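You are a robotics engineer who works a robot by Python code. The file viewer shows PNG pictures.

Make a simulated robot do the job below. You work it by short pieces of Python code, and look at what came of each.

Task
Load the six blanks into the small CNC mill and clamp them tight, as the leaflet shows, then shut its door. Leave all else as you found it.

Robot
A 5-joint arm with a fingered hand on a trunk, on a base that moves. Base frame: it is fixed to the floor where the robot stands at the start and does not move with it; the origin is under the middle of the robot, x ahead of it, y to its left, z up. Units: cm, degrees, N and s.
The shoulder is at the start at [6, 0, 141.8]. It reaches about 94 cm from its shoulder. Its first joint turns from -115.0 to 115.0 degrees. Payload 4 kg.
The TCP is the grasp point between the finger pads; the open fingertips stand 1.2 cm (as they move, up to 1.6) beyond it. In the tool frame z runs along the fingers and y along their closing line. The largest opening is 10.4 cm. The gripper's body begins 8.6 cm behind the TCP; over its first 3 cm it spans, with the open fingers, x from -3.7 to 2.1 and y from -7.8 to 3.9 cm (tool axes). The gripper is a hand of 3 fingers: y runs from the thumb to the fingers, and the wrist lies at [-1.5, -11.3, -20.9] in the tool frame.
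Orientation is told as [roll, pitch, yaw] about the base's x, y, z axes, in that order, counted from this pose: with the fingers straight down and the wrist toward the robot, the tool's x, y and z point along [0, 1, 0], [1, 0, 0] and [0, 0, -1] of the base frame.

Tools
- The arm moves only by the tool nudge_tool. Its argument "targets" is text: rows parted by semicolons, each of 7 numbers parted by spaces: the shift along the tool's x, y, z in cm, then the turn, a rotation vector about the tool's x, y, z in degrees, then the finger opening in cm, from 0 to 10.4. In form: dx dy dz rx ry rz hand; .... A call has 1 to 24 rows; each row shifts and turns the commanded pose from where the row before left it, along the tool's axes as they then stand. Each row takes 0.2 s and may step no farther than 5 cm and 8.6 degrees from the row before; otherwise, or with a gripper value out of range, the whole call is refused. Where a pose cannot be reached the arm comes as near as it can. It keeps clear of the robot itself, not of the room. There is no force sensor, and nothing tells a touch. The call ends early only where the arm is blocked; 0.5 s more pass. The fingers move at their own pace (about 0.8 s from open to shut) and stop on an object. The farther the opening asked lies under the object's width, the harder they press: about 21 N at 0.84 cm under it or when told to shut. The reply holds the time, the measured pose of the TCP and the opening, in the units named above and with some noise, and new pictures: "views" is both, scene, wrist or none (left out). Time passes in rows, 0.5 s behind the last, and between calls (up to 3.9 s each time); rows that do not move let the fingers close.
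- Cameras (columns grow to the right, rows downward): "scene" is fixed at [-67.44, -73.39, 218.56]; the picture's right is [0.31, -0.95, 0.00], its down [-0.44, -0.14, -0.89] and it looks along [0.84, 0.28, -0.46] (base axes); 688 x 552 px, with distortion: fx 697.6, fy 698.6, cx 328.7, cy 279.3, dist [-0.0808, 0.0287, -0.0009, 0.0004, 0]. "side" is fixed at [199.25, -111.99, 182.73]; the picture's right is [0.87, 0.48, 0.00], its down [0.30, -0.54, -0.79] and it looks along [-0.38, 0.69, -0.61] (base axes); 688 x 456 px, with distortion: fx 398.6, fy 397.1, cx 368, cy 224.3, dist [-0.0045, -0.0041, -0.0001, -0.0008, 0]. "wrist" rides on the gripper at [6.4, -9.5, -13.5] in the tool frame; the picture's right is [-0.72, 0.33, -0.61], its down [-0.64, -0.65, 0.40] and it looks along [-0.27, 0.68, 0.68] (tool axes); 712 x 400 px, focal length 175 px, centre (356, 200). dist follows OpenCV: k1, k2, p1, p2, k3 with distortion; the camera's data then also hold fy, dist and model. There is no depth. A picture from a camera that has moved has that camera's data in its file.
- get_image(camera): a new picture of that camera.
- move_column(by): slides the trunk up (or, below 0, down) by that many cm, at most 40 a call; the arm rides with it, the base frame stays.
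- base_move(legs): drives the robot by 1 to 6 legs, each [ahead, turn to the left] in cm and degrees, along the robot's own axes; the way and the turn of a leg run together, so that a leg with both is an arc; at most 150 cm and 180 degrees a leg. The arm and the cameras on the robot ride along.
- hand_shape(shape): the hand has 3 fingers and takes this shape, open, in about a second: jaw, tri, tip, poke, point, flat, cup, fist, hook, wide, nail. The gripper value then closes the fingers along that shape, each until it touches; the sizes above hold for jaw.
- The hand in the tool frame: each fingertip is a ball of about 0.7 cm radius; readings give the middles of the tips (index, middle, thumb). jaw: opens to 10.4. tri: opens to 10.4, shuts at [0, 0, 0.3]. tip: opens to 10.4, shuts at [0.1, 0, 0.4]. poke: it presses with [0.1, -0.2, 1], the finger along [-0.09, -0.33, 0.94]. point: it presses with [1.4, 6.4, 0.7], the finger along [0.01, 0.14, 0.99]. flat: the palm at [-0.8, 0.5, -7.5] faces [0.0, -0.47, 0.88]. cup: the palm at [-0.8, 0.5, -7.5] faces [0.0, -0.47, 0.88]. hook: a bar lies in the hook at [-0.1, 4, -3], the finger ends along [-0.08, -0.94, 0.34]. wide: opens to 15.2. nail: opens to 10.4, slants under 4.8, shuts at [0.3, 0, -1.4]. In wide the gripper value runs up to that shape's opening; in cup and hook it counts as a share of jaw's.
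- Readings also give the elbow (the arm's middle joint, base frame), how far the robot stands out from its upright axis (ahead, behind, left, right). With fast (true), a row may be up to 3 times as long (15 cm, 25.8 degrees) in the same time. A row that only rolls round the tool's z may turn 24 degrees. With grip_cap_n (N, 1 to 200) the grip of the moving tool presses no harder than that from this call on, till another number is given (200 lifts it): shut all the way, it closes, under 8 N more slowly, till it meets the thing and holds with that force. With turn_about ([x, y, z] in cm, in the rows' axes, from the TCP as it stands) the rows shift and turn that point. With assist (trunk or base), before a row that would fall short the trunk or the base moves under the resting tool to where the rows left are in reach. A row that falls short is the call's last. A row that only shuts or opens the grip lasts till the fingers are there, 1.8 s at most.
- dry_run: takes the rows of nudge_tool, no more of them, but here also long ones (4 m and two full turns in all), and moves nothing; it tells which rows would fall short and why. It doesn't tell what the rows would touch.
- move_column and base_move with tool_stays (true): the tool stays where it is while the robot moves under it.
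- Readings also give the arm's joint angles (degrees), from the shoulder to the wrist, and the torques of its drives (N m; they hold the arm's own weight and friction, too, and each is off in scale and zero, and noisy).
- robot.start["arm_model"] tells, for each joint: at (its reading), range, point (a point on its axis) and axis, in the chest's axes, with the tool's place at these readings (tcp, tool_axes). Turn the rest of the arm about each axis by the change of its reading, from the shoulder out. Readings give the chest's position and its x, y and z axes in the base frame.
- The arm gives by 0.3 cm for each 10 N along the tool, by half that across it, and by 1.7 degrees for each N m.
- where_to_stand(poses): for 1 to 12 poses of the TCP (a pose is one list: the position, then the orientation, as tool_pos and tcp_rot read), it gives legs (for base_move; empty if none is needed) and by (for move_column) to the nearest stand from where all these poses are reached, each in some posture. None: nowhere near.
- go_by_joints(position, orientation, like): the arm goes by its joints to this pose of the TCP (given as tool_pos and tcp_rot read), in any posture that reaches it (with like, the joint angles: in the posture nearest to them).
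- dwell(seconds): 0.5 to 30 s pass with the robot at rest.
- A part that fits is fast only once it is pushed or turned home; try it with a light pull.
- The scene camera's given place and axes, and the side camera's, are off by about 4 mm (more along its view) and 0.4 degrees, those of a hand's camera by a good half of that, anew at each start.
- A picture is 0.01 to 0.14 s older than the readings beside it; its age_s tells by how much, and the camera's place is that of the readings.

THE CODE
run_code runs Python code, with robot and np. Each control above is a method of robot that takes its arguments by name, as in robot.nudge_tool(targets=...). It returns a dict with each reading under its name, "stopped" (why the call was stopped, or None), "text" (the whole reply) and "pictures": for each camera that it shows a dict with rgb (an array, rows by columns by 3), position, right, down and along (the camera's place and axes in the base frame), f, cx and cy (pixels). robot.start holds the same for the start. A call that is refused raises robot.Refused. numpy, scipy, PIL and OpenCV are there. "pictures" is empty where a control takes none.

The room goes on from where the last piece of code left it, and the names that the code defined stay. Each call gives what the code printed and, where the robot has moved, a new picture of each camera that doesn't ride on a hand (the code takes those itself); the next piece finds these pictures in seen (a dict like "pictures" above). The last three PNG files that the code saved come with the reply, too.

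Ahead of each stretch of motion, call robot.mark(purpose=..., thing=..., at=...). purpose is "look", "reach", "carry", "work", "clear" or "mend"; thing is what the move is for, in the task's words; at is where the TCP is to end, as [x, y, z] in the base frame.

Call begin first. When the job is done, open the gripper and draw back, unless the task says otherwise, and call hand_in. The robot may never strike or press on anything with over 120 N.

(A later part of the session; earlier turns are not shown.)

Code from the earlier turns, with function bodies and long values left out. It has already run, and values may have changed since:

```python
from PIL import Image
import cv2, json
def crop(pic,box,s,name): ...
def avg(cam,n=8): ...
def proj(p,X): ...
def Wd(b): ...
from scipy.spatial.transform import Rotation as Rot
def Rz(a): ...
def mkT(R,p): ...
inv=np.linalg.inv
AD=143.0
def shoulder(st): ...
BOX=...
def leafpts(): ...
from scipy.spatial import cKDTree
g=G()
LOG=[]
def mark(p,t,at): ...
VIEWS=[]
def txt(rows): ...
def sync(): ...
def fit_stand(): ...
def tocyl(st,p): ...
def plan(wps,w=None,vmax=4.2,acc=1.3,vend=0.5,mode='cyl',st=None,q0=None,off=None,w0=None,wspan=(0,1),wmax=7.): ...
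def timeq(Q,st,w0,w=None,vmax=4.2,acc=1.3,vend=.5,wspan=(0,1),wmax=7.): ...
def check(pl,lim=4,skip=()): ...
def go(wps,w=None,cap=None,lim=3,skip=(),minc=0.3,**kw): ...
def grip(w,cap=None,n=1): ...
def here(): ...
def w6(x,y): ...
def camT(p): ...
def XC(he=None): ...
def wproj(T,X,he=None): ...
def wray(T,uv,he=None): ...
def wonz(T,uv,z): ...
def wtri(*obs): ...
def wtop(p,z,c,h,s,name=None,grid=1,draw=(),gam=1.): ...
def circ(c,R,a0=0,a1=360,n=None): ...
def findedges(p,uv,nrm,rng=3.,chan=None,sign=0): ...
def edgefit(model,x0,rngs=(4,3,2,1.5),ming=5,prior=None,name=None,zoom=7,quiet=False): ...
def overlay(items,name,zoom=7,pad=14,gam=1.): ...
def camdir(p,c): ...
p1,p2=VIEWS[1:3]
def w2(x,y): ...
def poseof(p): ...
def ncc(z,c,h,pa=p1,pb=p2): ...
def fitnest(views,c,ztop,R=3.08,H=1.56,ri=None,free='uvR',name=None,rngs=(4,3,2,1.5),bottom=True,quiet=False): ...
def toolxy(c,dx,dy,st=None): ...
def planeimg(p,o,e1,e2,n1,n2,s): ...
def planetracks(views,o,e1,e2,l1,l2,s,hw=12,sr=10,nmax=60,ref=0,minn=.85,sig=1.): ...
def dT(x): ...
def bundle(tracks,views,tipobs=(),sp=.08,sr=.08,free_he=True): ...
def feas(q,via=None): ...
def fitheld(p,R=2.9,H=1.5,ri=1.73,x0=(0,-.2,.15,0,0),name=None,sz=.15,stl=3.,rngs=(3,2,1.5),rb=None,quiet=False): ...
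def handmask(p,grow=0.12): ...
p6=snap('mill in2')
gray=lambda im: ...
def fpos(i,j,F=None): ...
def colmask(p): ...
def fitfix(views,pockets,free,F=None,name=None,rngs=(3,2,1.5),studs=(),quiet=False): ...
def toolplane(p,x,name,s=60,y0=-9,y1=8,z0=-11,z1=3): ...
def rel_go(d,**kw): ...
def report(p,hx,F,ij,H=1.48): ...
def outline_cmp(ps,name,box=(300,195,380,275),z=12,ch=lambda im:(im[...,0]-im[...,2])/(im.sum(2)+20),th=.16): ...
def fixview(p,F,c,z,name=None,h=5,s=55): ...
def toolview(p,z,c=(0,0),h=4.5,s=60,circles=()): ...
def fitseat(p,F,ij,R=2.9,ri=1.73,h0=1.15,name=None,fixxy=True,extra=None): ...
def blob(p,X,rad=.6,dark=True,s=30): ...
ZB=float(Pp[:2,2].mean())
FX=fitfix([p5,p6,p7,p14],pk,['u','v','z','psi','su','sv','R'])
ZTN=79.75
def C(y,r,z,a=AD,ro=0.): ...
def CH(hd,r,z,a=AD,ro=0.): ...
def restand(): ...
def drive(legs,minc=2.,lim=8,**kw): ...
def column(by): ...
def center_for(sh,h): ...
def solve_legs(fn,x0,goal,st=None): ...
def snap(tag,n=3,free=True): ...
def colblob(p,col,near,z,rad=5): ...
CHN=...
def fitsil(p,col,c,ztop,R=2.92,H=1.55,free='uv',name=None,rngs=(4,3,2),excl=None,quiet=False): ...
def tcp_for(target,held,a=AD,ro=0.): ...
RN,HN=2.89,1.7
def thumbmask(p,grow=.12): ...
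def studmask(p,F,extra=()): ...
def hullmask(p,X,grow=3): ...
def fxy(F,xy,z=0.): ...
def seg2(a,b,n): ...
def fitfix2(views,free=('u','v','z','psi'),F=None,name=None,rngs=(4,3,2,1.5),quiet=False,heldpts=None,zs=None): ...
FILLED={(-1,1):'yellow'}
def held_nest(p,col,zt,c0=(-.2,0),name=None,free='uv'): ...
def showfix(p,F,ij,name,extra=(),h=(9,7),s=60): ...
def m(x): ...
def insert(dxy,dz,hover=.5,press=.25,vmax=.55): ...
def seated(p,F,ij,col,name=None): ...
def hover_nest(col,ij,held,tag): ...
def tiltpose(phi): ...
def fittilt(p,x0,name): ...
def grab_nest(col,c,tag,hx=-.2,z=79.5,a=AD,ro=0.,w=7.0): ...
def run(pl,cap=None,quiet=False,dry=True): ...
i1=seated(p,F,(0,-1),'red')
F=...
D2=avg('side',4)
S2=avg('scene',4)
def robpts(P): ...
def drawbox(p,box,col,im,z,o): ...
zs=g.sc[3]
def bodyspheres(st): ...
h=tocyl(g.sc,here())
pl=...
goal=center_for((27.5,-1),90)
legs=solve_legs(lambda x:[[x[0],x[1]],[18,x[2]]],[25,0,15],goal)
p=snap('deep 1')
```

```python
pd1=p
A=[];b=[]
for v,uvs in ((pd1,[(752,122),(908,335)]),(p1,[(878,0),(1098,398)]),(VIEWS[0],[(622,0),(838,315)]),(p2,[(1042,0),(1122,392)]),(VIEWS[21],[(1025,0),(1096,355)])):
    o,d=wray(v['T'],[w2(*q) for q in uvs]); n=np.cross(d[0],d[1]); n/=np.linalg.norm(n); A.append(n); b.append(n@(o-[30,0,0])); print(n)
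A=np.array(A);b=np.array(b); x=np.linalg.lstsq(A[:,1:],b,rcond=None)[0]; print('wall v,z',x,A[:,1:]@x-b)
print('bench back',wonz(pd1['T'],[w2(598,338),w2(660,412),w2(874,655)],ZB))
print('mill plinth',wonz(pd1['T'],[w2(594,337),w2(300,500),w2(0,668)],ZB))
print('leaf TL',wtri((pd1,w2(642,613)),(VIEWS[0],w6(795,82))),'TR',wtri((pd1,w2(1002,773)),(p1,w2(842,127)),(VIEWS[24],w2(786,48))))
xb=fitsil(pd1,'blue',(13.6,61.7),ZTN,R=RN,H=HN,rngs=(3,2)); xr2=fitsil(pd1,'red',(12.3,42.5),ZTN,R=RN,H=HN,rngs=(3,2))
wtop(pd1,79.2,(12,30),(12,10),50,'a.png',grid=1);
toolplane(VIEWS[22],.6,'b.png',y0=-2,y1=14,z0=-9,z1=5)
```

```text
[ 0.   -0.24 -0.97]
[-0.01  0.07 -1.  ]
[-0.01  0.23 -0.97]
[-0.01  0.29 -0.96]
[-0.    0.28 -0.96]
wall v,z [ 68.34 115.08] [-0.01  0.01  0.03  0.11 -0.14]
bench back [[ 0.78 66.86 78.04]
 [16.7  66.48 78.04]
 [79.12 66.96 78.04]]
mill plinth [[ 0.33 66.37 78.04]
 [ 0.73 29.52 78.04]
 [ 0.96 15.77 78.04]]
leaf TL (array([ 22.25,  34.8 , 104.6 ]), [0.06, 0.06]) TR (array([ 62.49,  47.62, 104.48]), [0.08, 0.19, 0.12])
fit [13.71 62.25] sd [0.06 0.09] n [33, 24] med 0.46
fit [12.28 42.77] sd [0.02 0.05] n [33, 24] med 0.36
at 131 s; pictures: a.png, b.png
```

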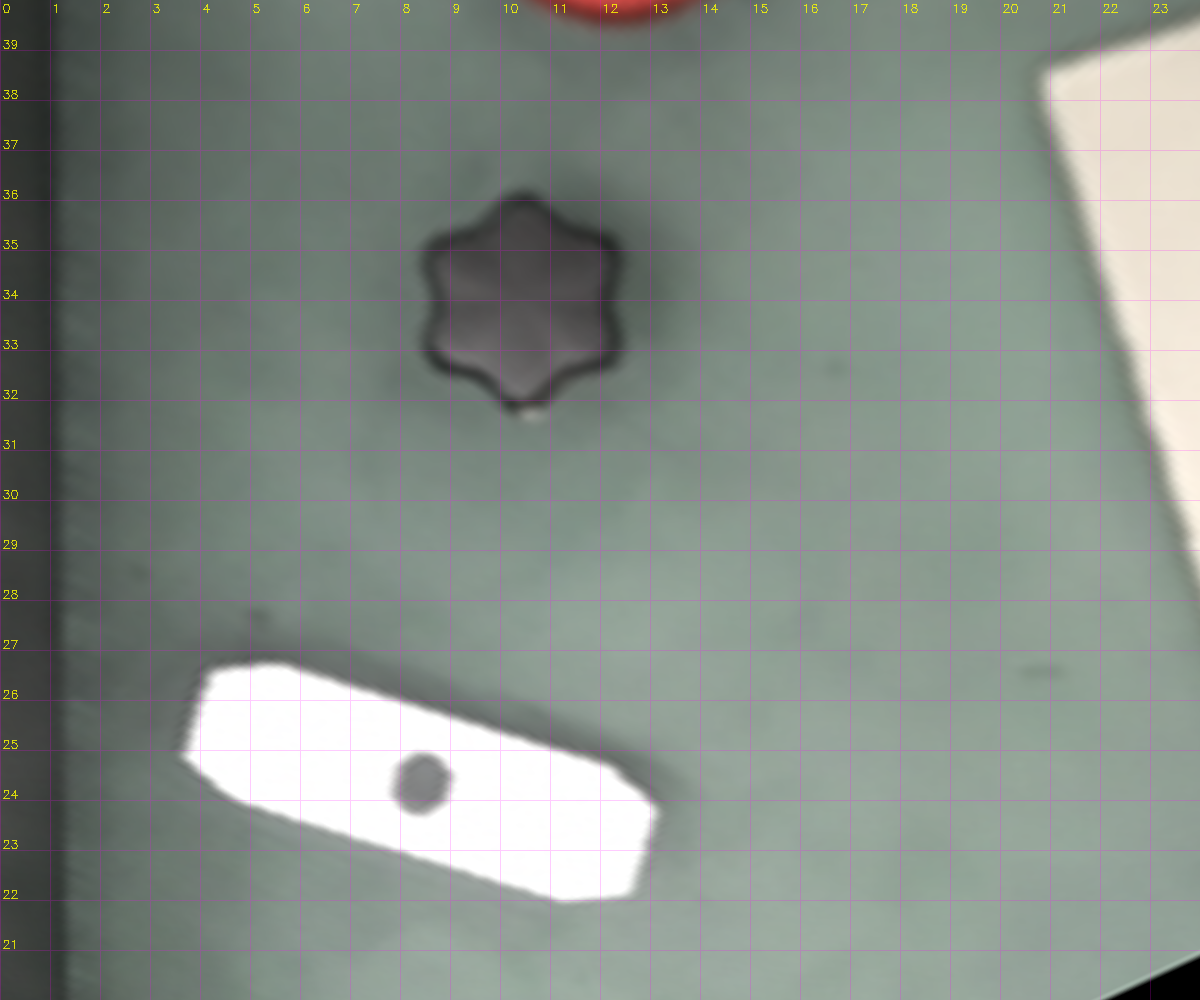

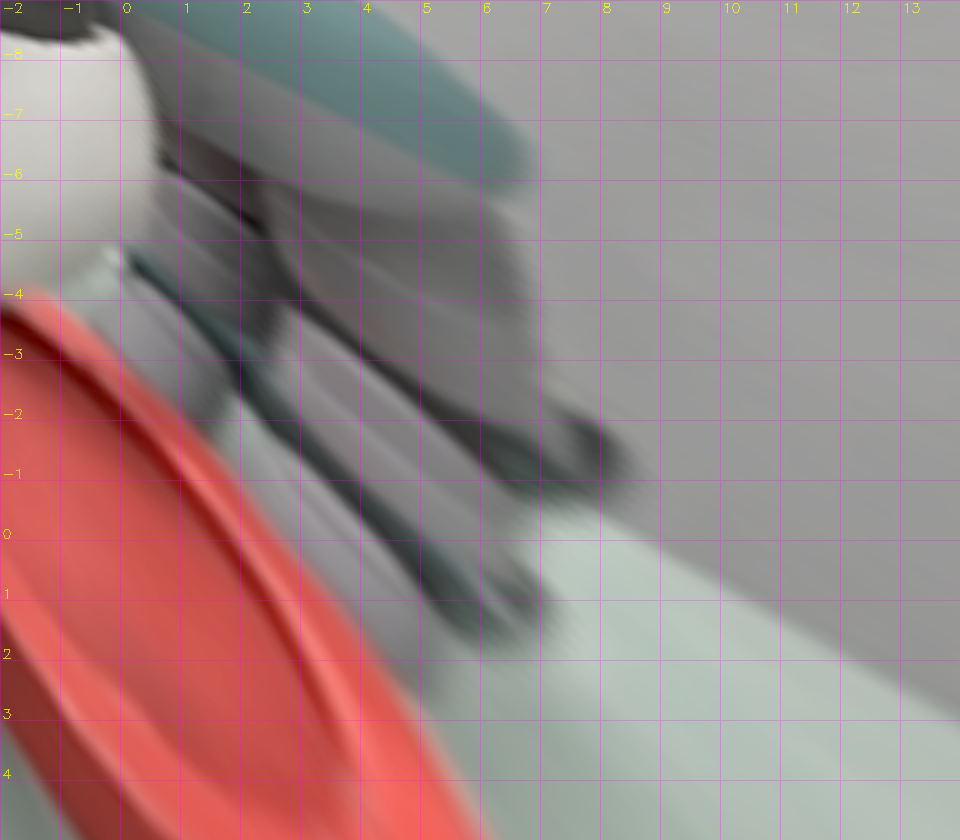

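```python
BOX['wall']=(-300,300,68.2,90,0,300); BOX['bench']=(-104,79.3,-2.9,66.7,72,ZB); BOX['rwall']=(-1.6,.6,0,67,77,157.5)
LEAF=np.array([[27.0,20.5,78.2],[67.3,33.2,78.2],[62.5,47.6,104.5],[22.25,34.8,104.6]]); LT=cKDTree(leafpts())
go([(15,51,106),(14,59.5,92),(13.9,60.8,84.5)],w=7.0,lim=5)
p=snap('B2 above'); xb=fitsil(p,'blue',xb,ZTN,R=RN,H=HN,name='a.png'); crop(p,(0,0,712,400),2,'b.png')
D2=avg('side',6); crop(D2,(460,200,540,290),12,'c.png')
```

```text
near {'wall': (2.2, 'fing', 12)}
rows 13 t 134.0 tcp [14.06 60.51 84.48] err [ 0.16 -0.2  -0.15] zs 130.91 w 7.2 tau [ -0.39 -15.1   -4.2   -0.78  -0.01]
snap 37 B2 above tcp [13.94 60.63 84.52] off [ 0.04 -0.09 -0.11] (z pic 84.50 read 84.48 cmd 84.63) tilt [ 0.18 -0.12] yhead 101.1
fit [13.76 61.98] sd [0.02 0.02] n [33, 24] med 0.41
at 134 s; pictures: scene, side, a.png, b.png, c.png
```

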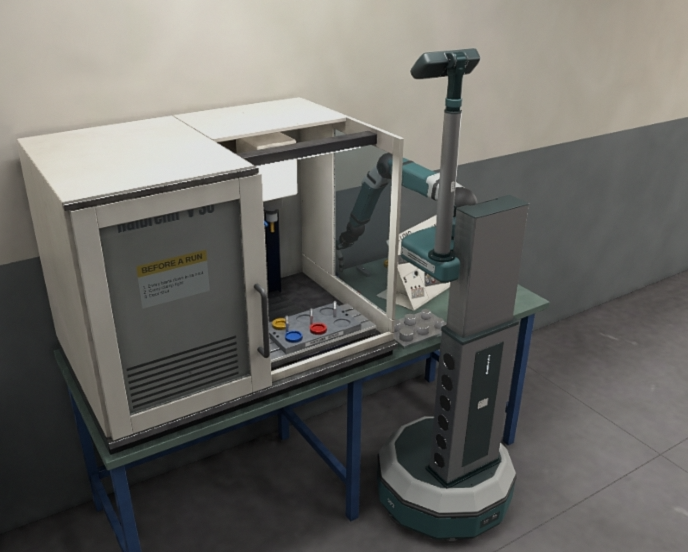

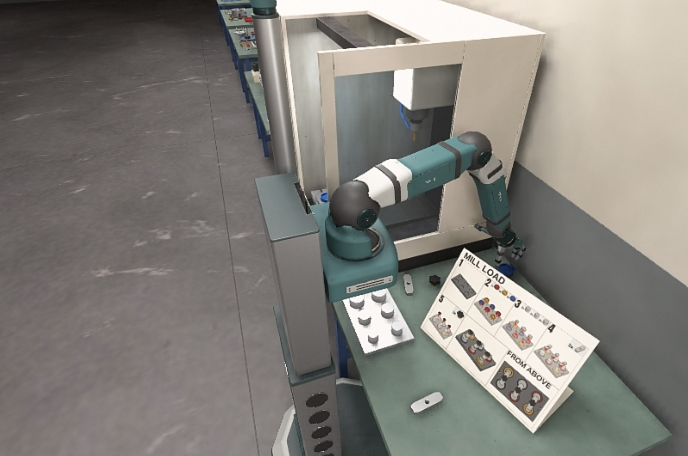

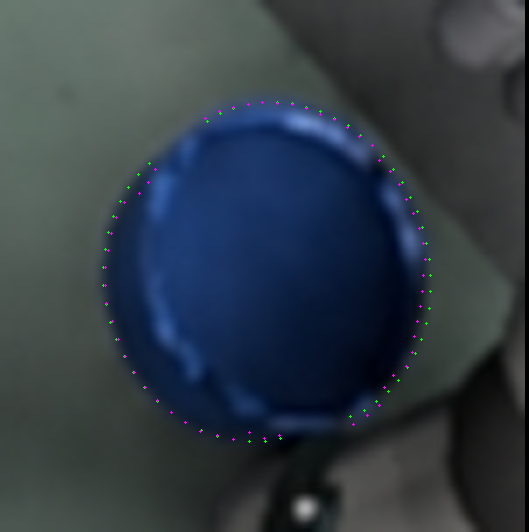

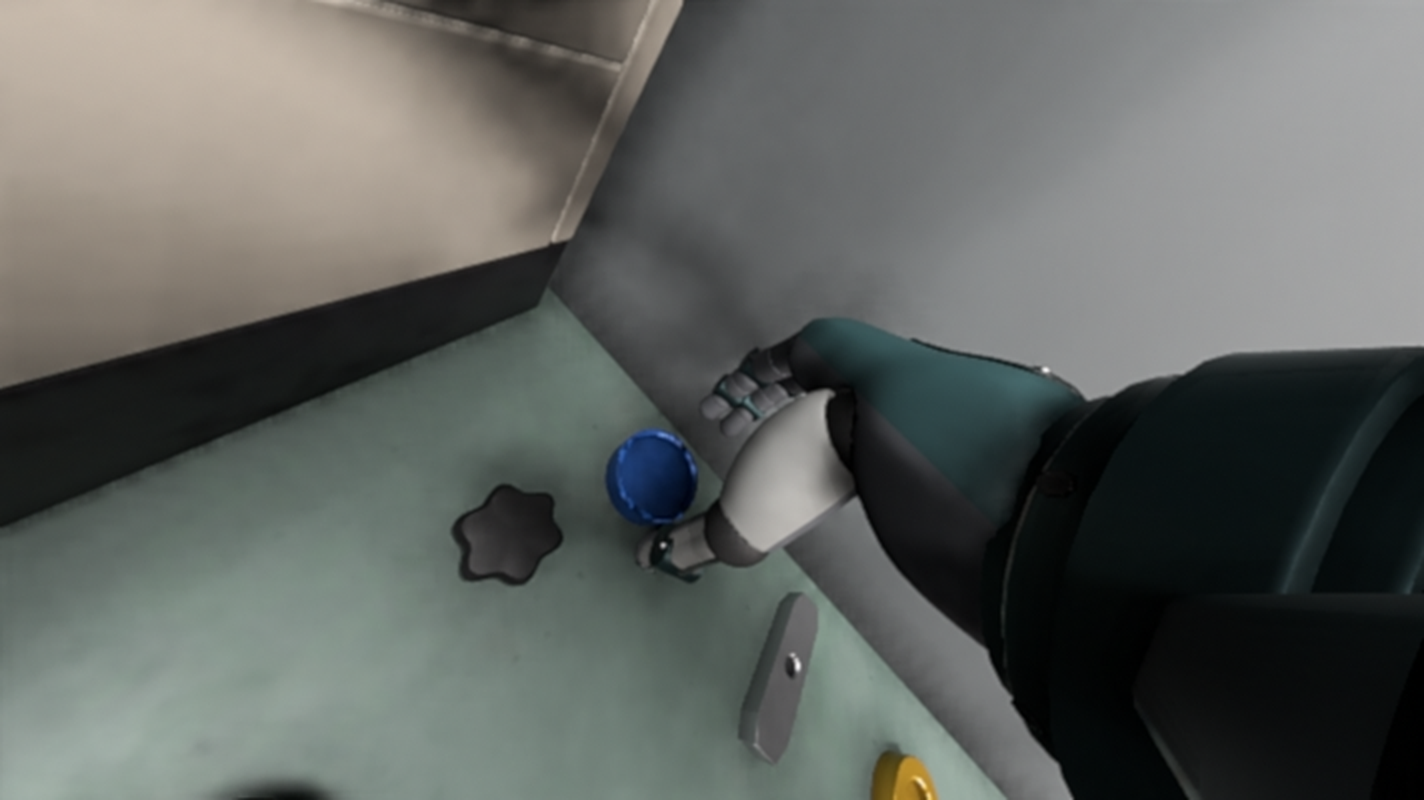

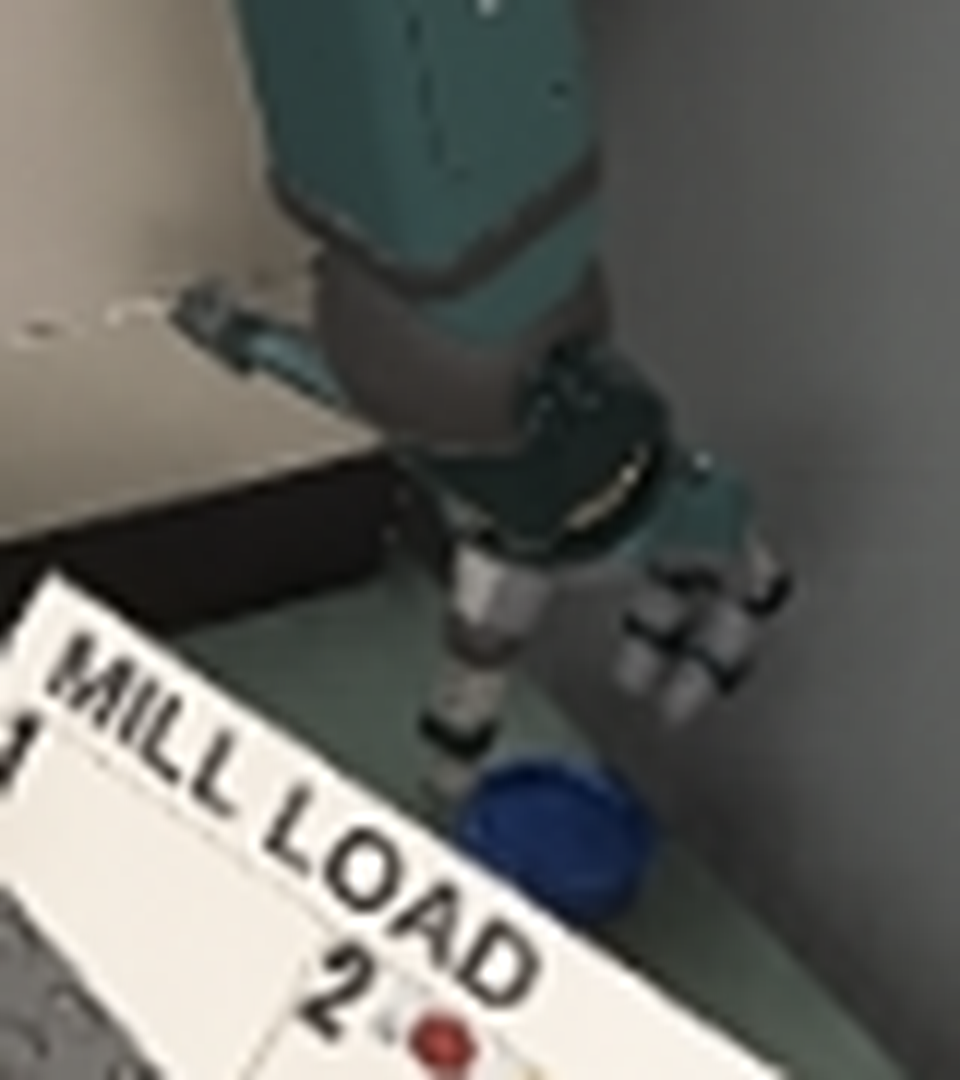

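```python
pb=p; fitsil(pb,'blue',xb,ZTN,R=RN,H=HN,free='uvR')
wtop(pb,79.2,(27.8,59.5),7,50,'b.png',gam=.7)
t=tcp_for([xb[0],xb[1],79.5],(-.2,.2,0))
go([t+[0,0,2.4],t],w=7.0,skip=('bench',),vmax=1.6,minc=.2)
print(g.tips.tolist())
grip(3.5,cap=18); pbh=snap('B2 held'); held=held_nest(pbh,'blue',pbh['T'][2,3]-ZTN,name='c.png'); print('held',held,'by tips y',(g.tips[:2,1].mean()+.08+g.tips[2,1])/2)
```

```text
fit [13.73 61.95  2.84] sd [0.02 0.01 0.01] n [33, 24] med 0.25
near {'wall': (1.0, 'fing', 2)}
rows 5 t 135.4 tcp [13.56 61.78 79.5 ] err [ 0.01 -0.05 -0.11] zs 130.91 w 7.2 tau [ -0.29 -14.96  -4.29  -0.81  -0.01]
[[0.59, 4.19, 0.36], [-1.12, 4.23, 0.37], [0.02, -4.3, 0.27]]
grip w 4.97 tips [[0.56, 3.03, 0.41], [-0.99, 3.16, 0.44], [-0.01, -3.4, 0.41]] tcp [13.56 61.74 79.46] err [ 0.   -0.09 -0.15] tau [ -0.42 -15.13  -4.49  -0.78   0.01] None
snap 38 B2 held tcp [13.55 61.82 79.48] off [-0.01 -0.   -0.13] (z pic 79.44 read 79.46 cmd 79.61) tilt [ 0.11 -0.17] yhead 101.1
held [-0.29 -0.05 -0.27] by tips y -0.11250000000000004
at 137 s; pictures: scene, side, b.png, c.png
```

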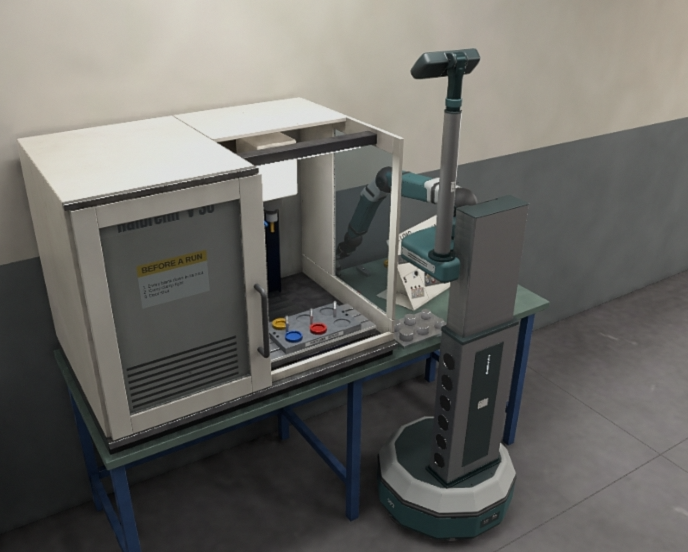

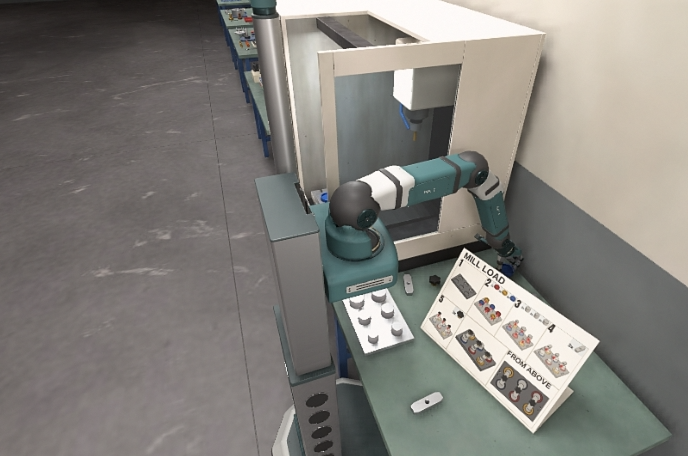

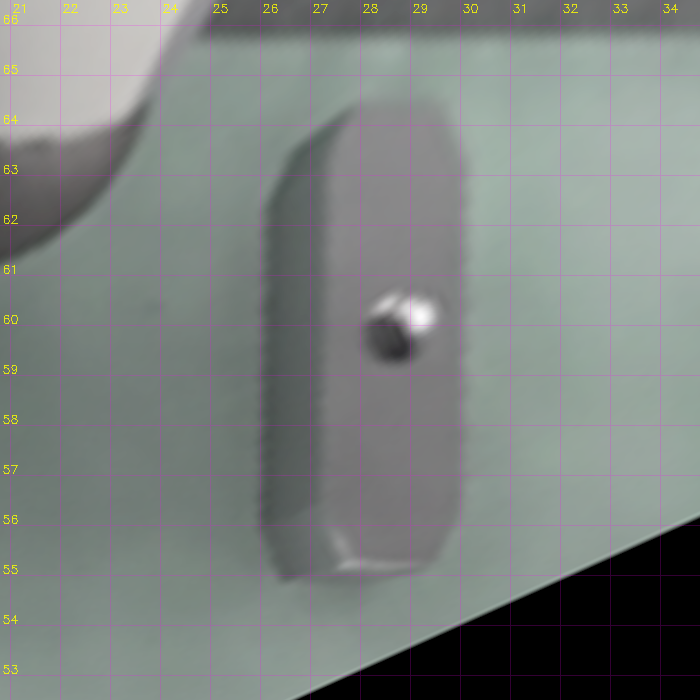

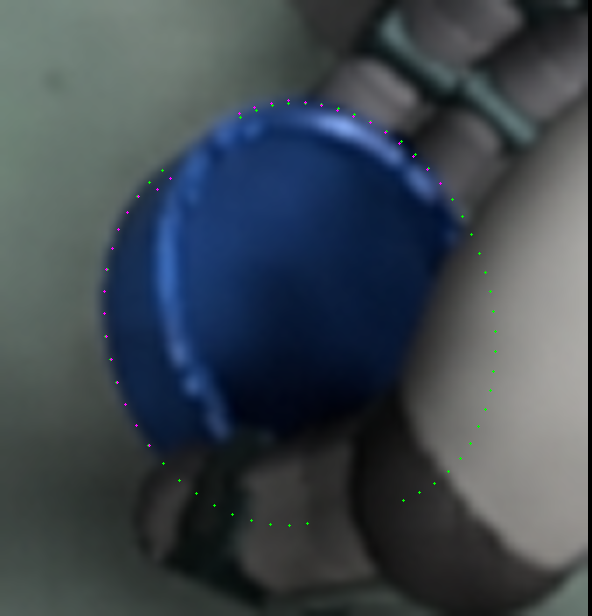

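```python
g.hold=g.w; mark('carry','blue nest',fpos(0,1)+[0,0,1.2]); h0=here()
go([h0+[0,-.3,3],(14.3,57,93),(15.5,49,106),(17.7,39.3,110)],lim=4,skip=('bench',),minc=.2)
goal=center_for((14,-46),58); legs=solve_legs(lambda x:[[x[0],x[1]],[-25,x[2]]],[-25,0,-30],goal)
drive(legs)
def to_hover(held,target,pre,hov=.8,a=AD,ro=0.,appr=6,zc=101.5,mid=3.2,**kw):
    t=tcp_for(np.array(target)+[0,0,hov],held,a,ro); ht=tocyl(g.sc,t)
    pl=plan(list(pre)+[C(ht[0],ht[1]-appr,zc,a,ro),C(ht[0],ht[1]-.2,max(t[2]+mid,zc-1.3),a,ro),(*t,a,ro)],**kw); c=check(pl,6,('bench','plate')); print(len(pl['ws']),c)
    assert all(v[0]>1.2 for v in c.values()); run(pl)
g.off=np.array([-.08,0,-.08])
to_hover(held,fpos(0,1)+[0,0,HN],[CH(92,38.5,105),CH(112,39,103),CH(121,50,102.5)],zc=102.5)
pb2,Fb,h2,d=hover_nest('blue',(0,1),held,'B2')
```

```text
near {'wall': (2.4, 'palm', 0)}
rows 13 t 139.5 tcp [ 17.9   39.06 109.94] err [ 0.2  -0.24 -0.19] zs 130.91 w 4.72 tau [-0.33 -7.73 -4.81 -0.77 -0.01]
legs [[-23.1, -24.9], [-25.0, -7.6]] near {'rwall': (3.1, 'chest', 0), 'post': (3.3, 'chest', 0), 'leg1': (3.9, 'base', 0), 'leaf': (6.5, 'fing', 3)}
stand [ 10.79 -51.29  57.9  130.91] shoulder [ 13.98 -46.21 130.91] d [ 0.07  0.   -0.18] dq [ 0.24  0.23 -0.15 -0.07 -0.1 ]
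21 {'rwall': (5.5, 'palm', 9), 'post': (3.4, 'roll', 11)}
rows 21 t 147.7 tcp [-25.17  16.6   94.55] err [ 0.11  0.1  -0.16] zs 130.97 w 4.68 tau [ -0.06 -16.69  -6.66  -0.81  -0.02]
snap 39 B2 hover tcp [-25.25  16.65  94.55] off [ 0.03  0.14 -0.16] (z pic 94.47 read 94.55 cmd 94.71) tilt [ 0.03 -0.16] yhead 120.5
[[0.6, 2.78, 0.42], [-1.08, 3.15, 0.37], [0.14, -3.39, 0.27]]
fix {'u': -25.05, 'v': 11.91, 'z': 92.44, 'psi': 0.33}
fix {'u': -25.04, 'v': 11.92, 'z': 92.43}
held [-0.75 -0.49 -0.27]
top - pocket [ 0.73 -0.03  2.38] [ 0.72 -0.04  2.39]
at 148 s; pictures: scene, side, a.png, b.png
```

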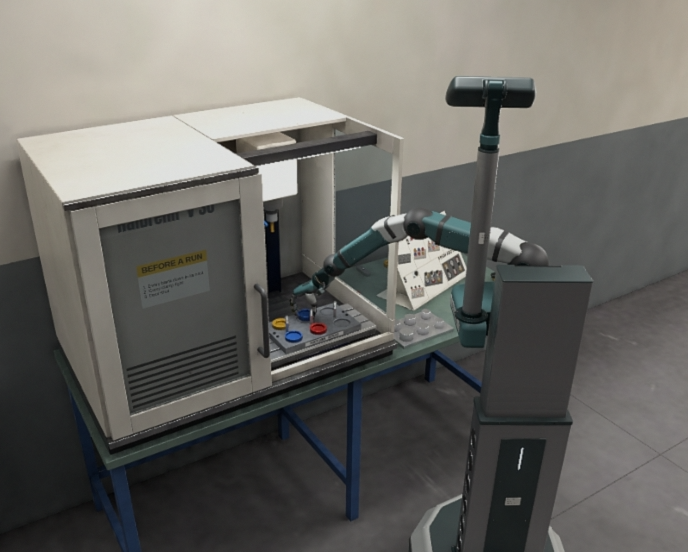

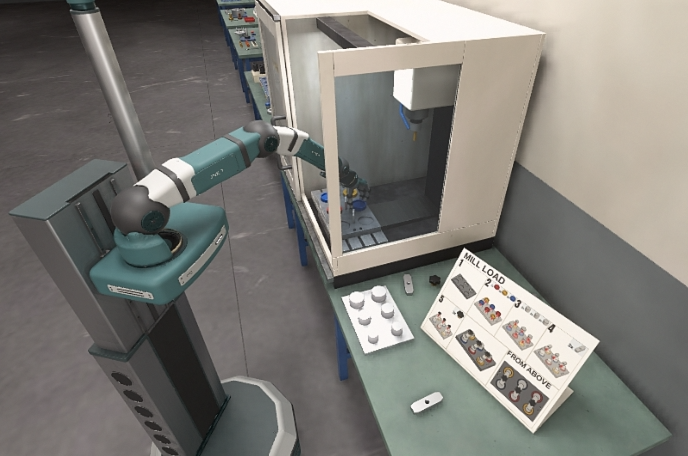

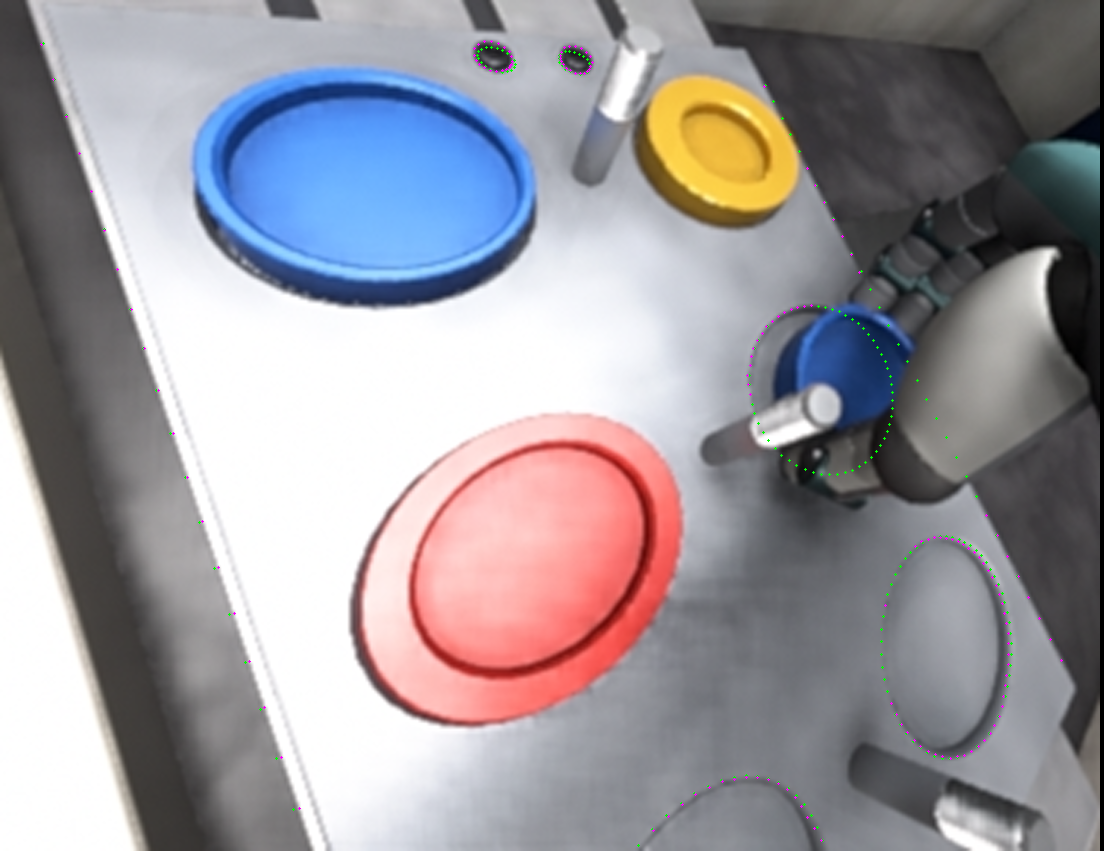

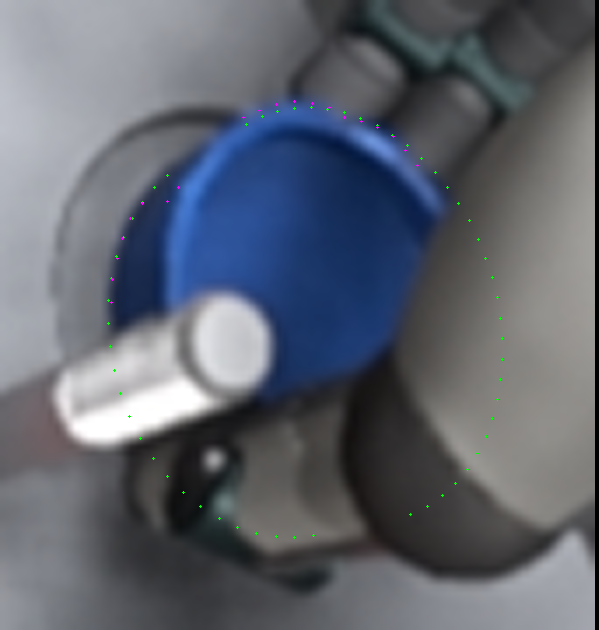

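```python
def heldpose(p,col,x0,name=None,ri=None,sz=.2,stl=8,rt=3.3,quiet=False):
    p['mask']=thumbmask(p); ex=studmask(p,FX); tips=p['tips']
    def Tn(x): return mkT(Rot.from_rotvec([x[3],x[4],0],degrees=True).as_matrix(),x[:3])
    def m(x):
        Tm=p['T']@Tn(x); tf=lambda X:X@Tm[:3,:3].T+Tm[:3,3]; o=dict(chan=CHN[col],sign=0,ming=3,excl=ex)
        L=[(p,tf(circ([0,0,0],RN,25,200)),o),(p,tf(circ([0,0,HN],RN,-125,14)),o),(p,tf(circ([0,0,0.03],RN-.03,-100,5)),dict(excl=ex,ming=8,rng=2))]
        if ri: L.append((p,tf(circ([0,0,0.08],ri,40,200)),dict(excl=ex,ming=8,rng=2)))
        return L
    def pr(x):
        t=(np.c_[tips,np.ones(3)]@inv(Tn(x)).T); r=np.hypot(t[:,0],t[:,1])
        return np.r_[(r-r.mean())/.07,(x[2]-x0[2])/sz,x[3]/stl,x[4]/stl]*.4
    x=edgefit(m,x0,rngs=(4,3,2,1.5),prior=pr,name=name,zoom=9,quiet=quiet); p.pop('mask'); return x,Tn(x)
x_,_=heldpose(pbh,'blue',[-.29,-.05,-.27,0,0],'b.png',ri=2.52)
x_,Tn_=heldpose(pb2,'blue',[-.7,-.25,-.15,0,0],'a.png',ri=2.52)
print('bottom - pocket',(pb2['T']@Tn_@[0,0,HN,1])[:3]-fpos(0,1,Fb),'top',(pb2['T']@Tn_)[:3,3]-fpos(0,1,Fb))
Image.fromarray(np.hstack([toolview(q,held[2],held[:2],circles=[(*held[:2],2.9)]) for q in (pbh,pb2)])).save('c.png')
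for l in LOG[-5:]: print(l['time'],l['width'],l['fingertips'])
```

```text
fit [-0.21  0.02 -0.23  1.46 -4.46] sd [0.03 0.06 0.1  0.99 0.84] n [14, 14, 13, 12] med 0.17
fit [-0.74 -0.16 -0.01  3.95 -3.89] sd [0.03 0.05 0.09 1.81 1.13] n [13, 8, 7, 10] med 0.22
bottom - pocket [0.71 0.2  0.43] top [0.55 0.25 2.12]
135.4 7.2 [[0.59, 4.19, 0.36], [-1.12, 4.23, 0.37], [0.02, -4.3, 0.27]]
136.5 4.97 [[0.56, 3.03, 0.41], [-0.99, 3.16, 0.44], [-0.01, -3.4, 0.41]]
139.5 4.72 [[0.57, 2.91, 0.43], [-1.08, 3.15, 0.37], [0.06, -3.55, 0.25]]
143.2 4.72 [[0.6, 2.78, 0.42], [-1.08, 3.15, 0.37], [0.06, -3.55, 0.25]]
147.7 4.68 [[0.6, 2.78, 0.42], [-1.08, 3.15, 0.37], [0.14, -3.39, 0.27]]
at 148 s; pictures: b.png, a.png, c.png
```

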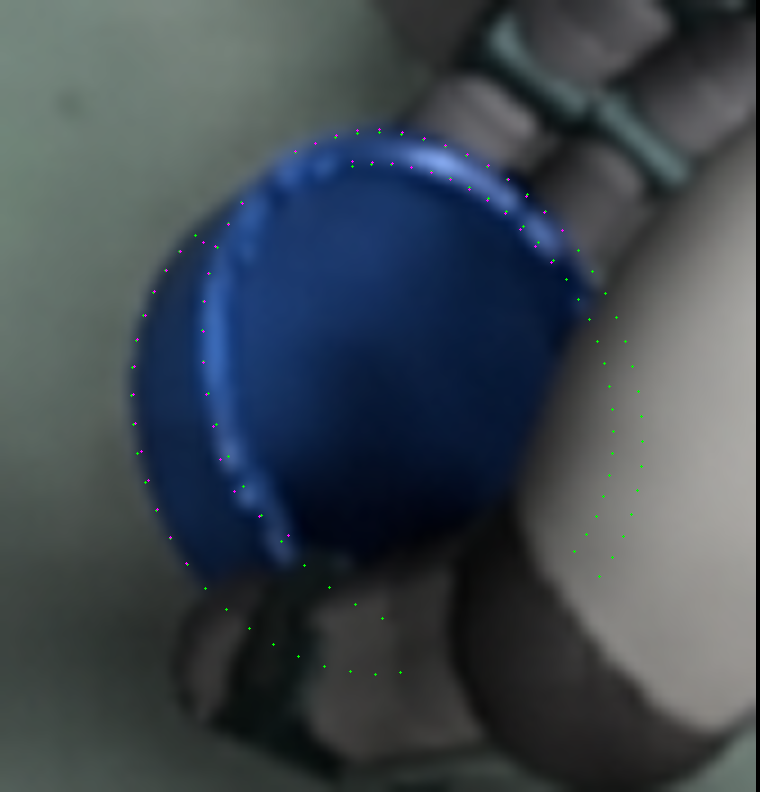

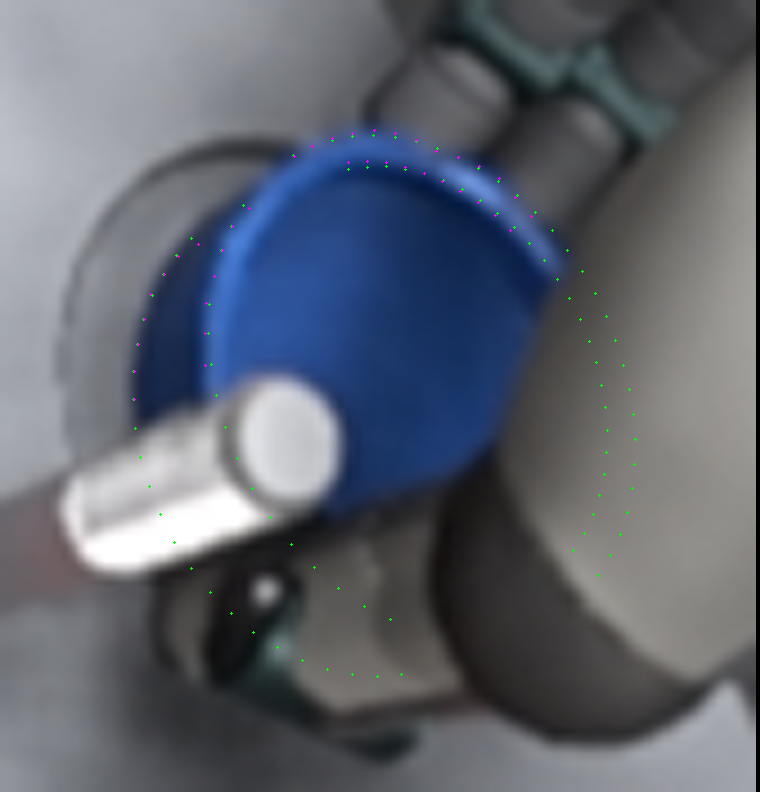

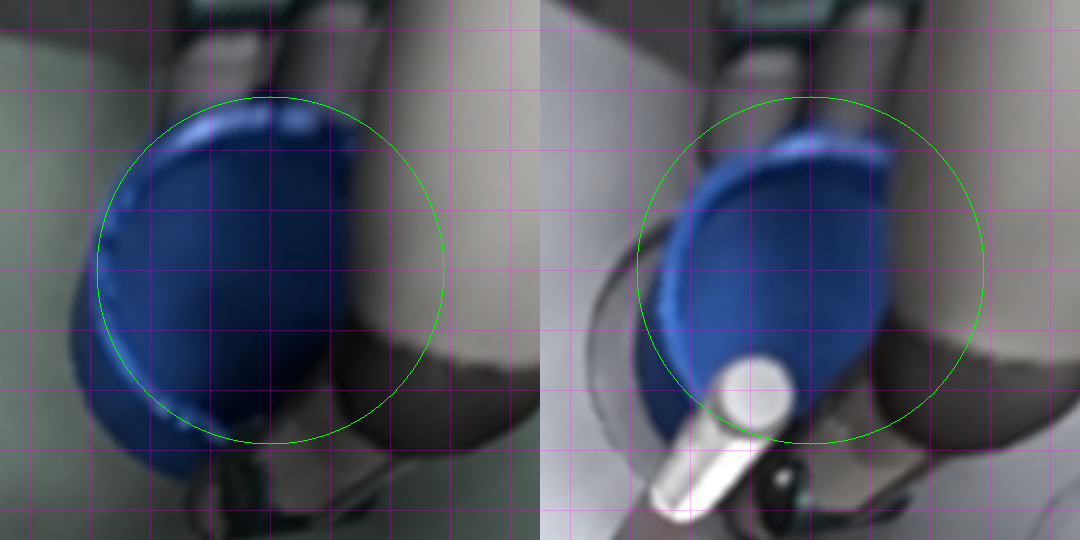

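```python
h0=here()
go([h0+[-.64,-.15,-.02],h0+[-.64,-.15,-.8]],mode='lin',skip=('plate',),vmax=.4,vend=.3)
p=snap('B2 in',free=False); print(g.tips.tolist()); F=fitfix2([p],('u','v','z')); print('tcp - pocket',p['T'][:3,3]-fpos(0,1,F))
x_,Tn_=heldpose(p,'blue',x_,'b.png',ri=2.52); print('bottom - pocket',(p['T']@Tn_@[0,0,HN,1])[:3]-fpos(0,1,F))
seated(p,F,(0,1),'blue','a.png');
```

```text
rows 4 t 148.8 tcp [-25.97  16.22  93.79] err [-0.05 -0.13 -0.12] zs 130.97 w 4.66 tau [ -0.79 -15.95  -6.62  -1.01   0.03]
snap 40 B2 in tcp [-26.    16.32  93.79] off [-0.08 -0.03 -0.12] (z pic 93.79 read 93.79 cmd 93.91) tilt [-0.08 -0.14] yhead 121.1
[[0.6, 2.78, 0.42], [-1.08, 3.15, 0.37], [0.04, -3.52, 0.3]]
fix {'u': -25.14, 'v': 11.79, 'z': 92.4}
tcp - pocket [-0.83 -0.19  1.39]
fit [-0.81 -0.2  -0.04  2.77 -6.32] sd [0.04 0.06 0.1  1.66 1.32] n [13, 10, 9, 10] med 0.30
bottom - pocket [ 0.17  0.07 -0.26]
far rim height if centred 1.29 [-0.01 -0.  ]
at 149 s; pictures: scene, side, b.png, a.png
```

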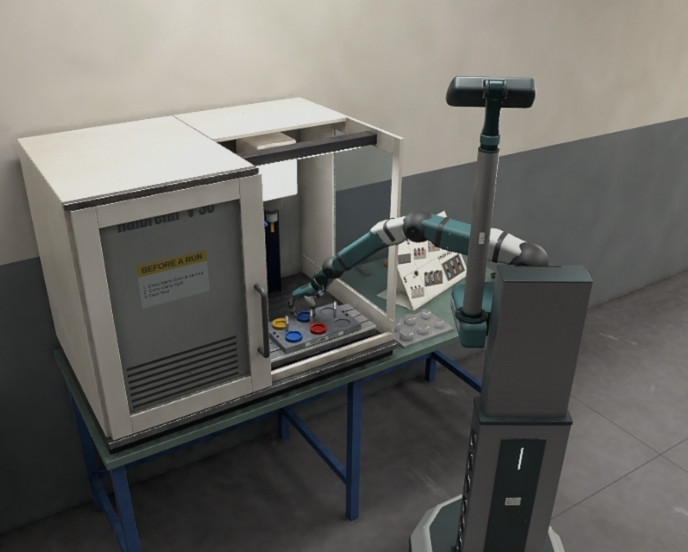

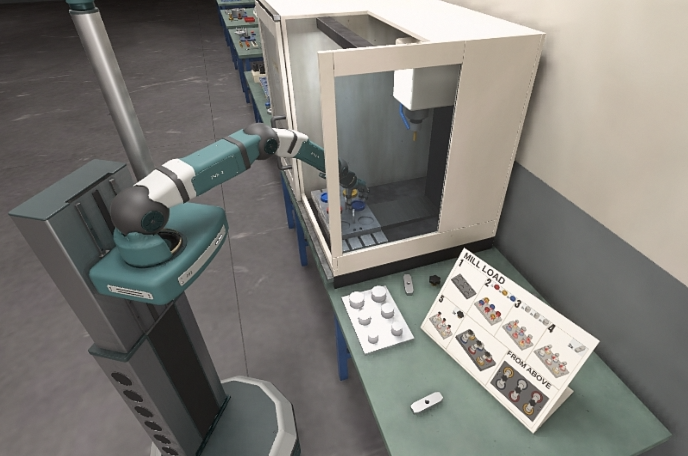

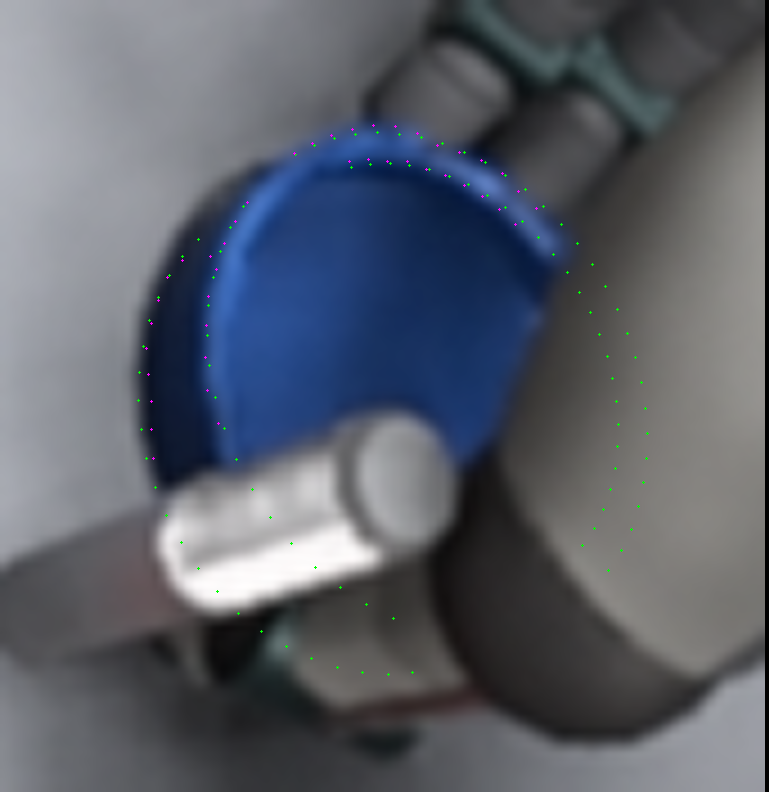

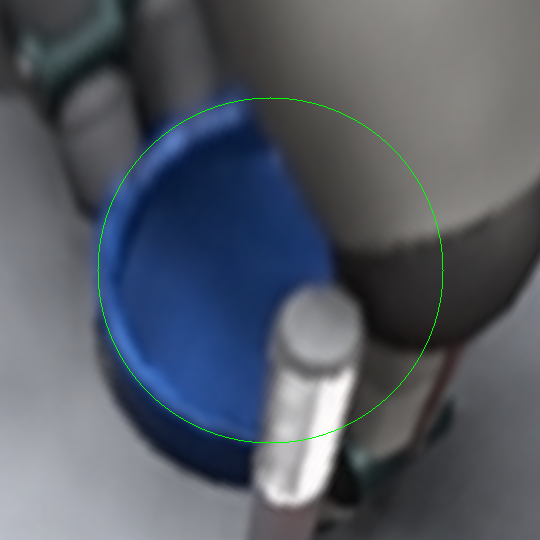

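```python
g.hold=None; grip(6.4)
mark('clear','blue nest',here()+[0,0,8]); h0=here()
go([h0+[.15,.05,1.6],h0+[.7,.2,4],h0+[1,-.2,8.2]],skip=('plate',),vmax=2.5)
p=snap('B2 after'); FILLED[(0,1)]='blue'; F=fitfix2([p])
Image.fromarray(np.hstack([seated(p,F,ij,c) for ij,c in FILLED.items()])).save('a.png'); crop(p,(100,130,460,400),3.5,'b.png')
```

```text
grip w 6.26 tips [[0.65, 3.84, 0.41], [-1.13, 3.91, 0.41], [-0.19, -3.79, 0.29]] tcp [-25.87  16.29  93.78] err [ 0.05 -0.06 -0.13] tau [ -1.9  -15.21  -5.5   -0.45   0.05] None
rows 5 t 151.5 tcp [-24.96  16.15 102.04] err [-0.04 -0.01 -0.07] zs 130.97 w 6.47 tau [ -0.36 -15.5   -7.45  -0.64  -0.01]
snap 41 B2 after tcp [-24.95  16.26 102.02] off [-0.04  0.1  -0.09] (z pic 101.99 read 102.04 cmd 102.11) tilt [0.13 0.09] yhead 120.9
fix {'u': -25.14, 'v': 11.8, 'z': 92.39, 'psi': 0.72}
far rim height if centred 1.34 [0.13 0.  ]
far rim height if centred 1.28 [0.   0.09]
far rim height if centred 1.60 [-0.03  0.01]
far rim height if centred 1.43 [0.01 0.  ]
at 152 s; pictures: scene, side, b.png
```

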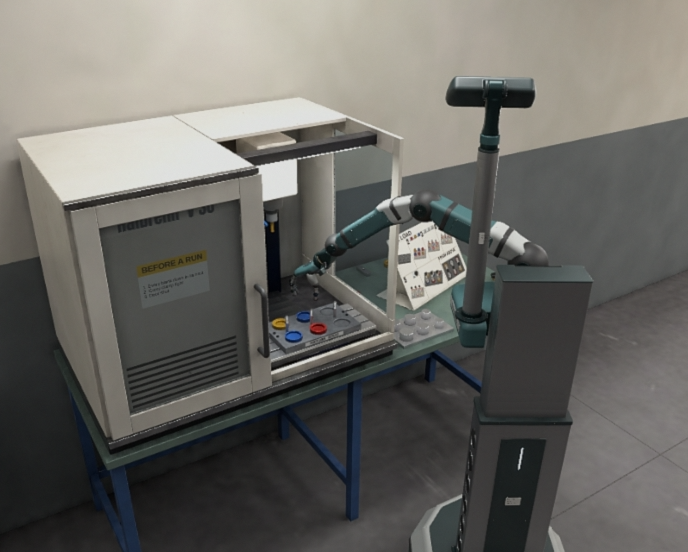

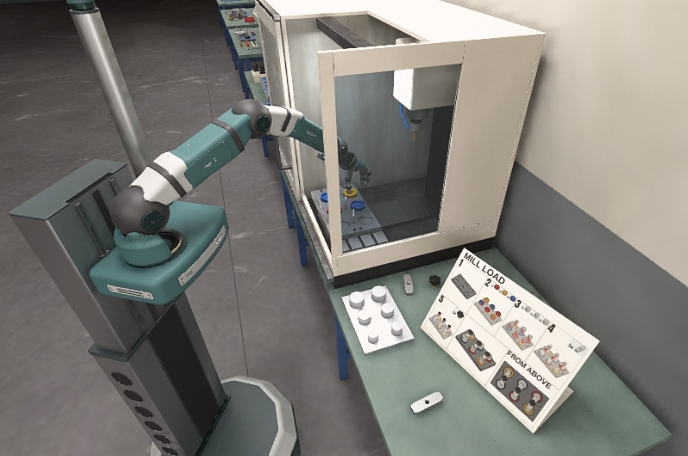

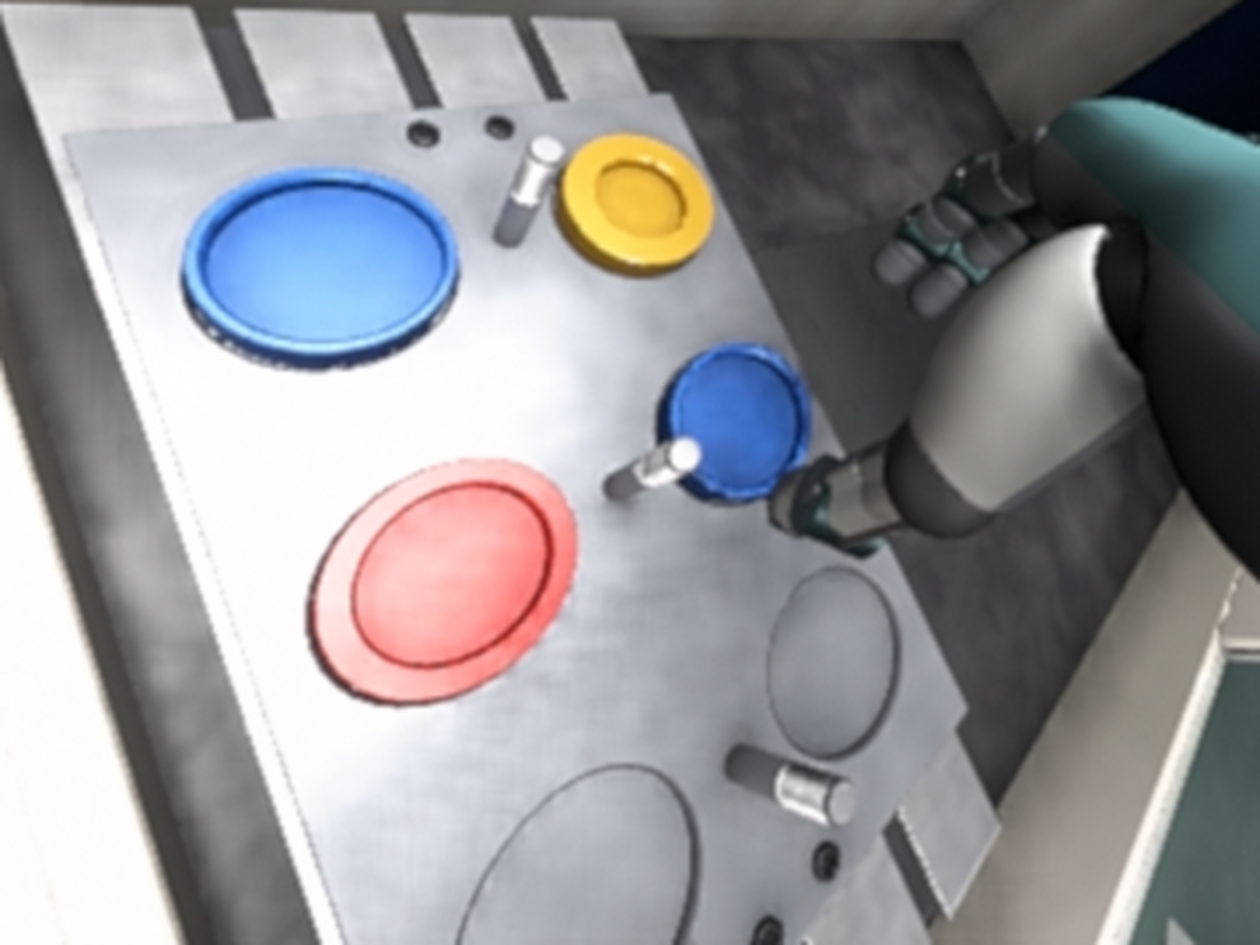

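```python
L=[seated(p,F,ij,c) for ij,c in FILLED.items()]
Image.fromarray(np.vstack([np.hstack([L[0],L[3]]),np.hstack([L[1],L[2]])])).save('a.png')
S2=avg('scene',12); crop((255*(S2['rgb']/255.)**.7).astype(np.uint8),(265,300,345,350),16,'b.png')
D2=avg('side',12); crop(D2,(325,175,385,235),16,'c.png')
```

```text
far rim height if centred 1.34 [0.13 0.  ]
far rim height if centred 1.28 [0.   0.09]
far rim height if centred 1.60 [-0.03  0.01]
far rim height if centred 1.43 [0.01 0.  ]
at 152 s; pictures: a.png, b.png, c.png
```

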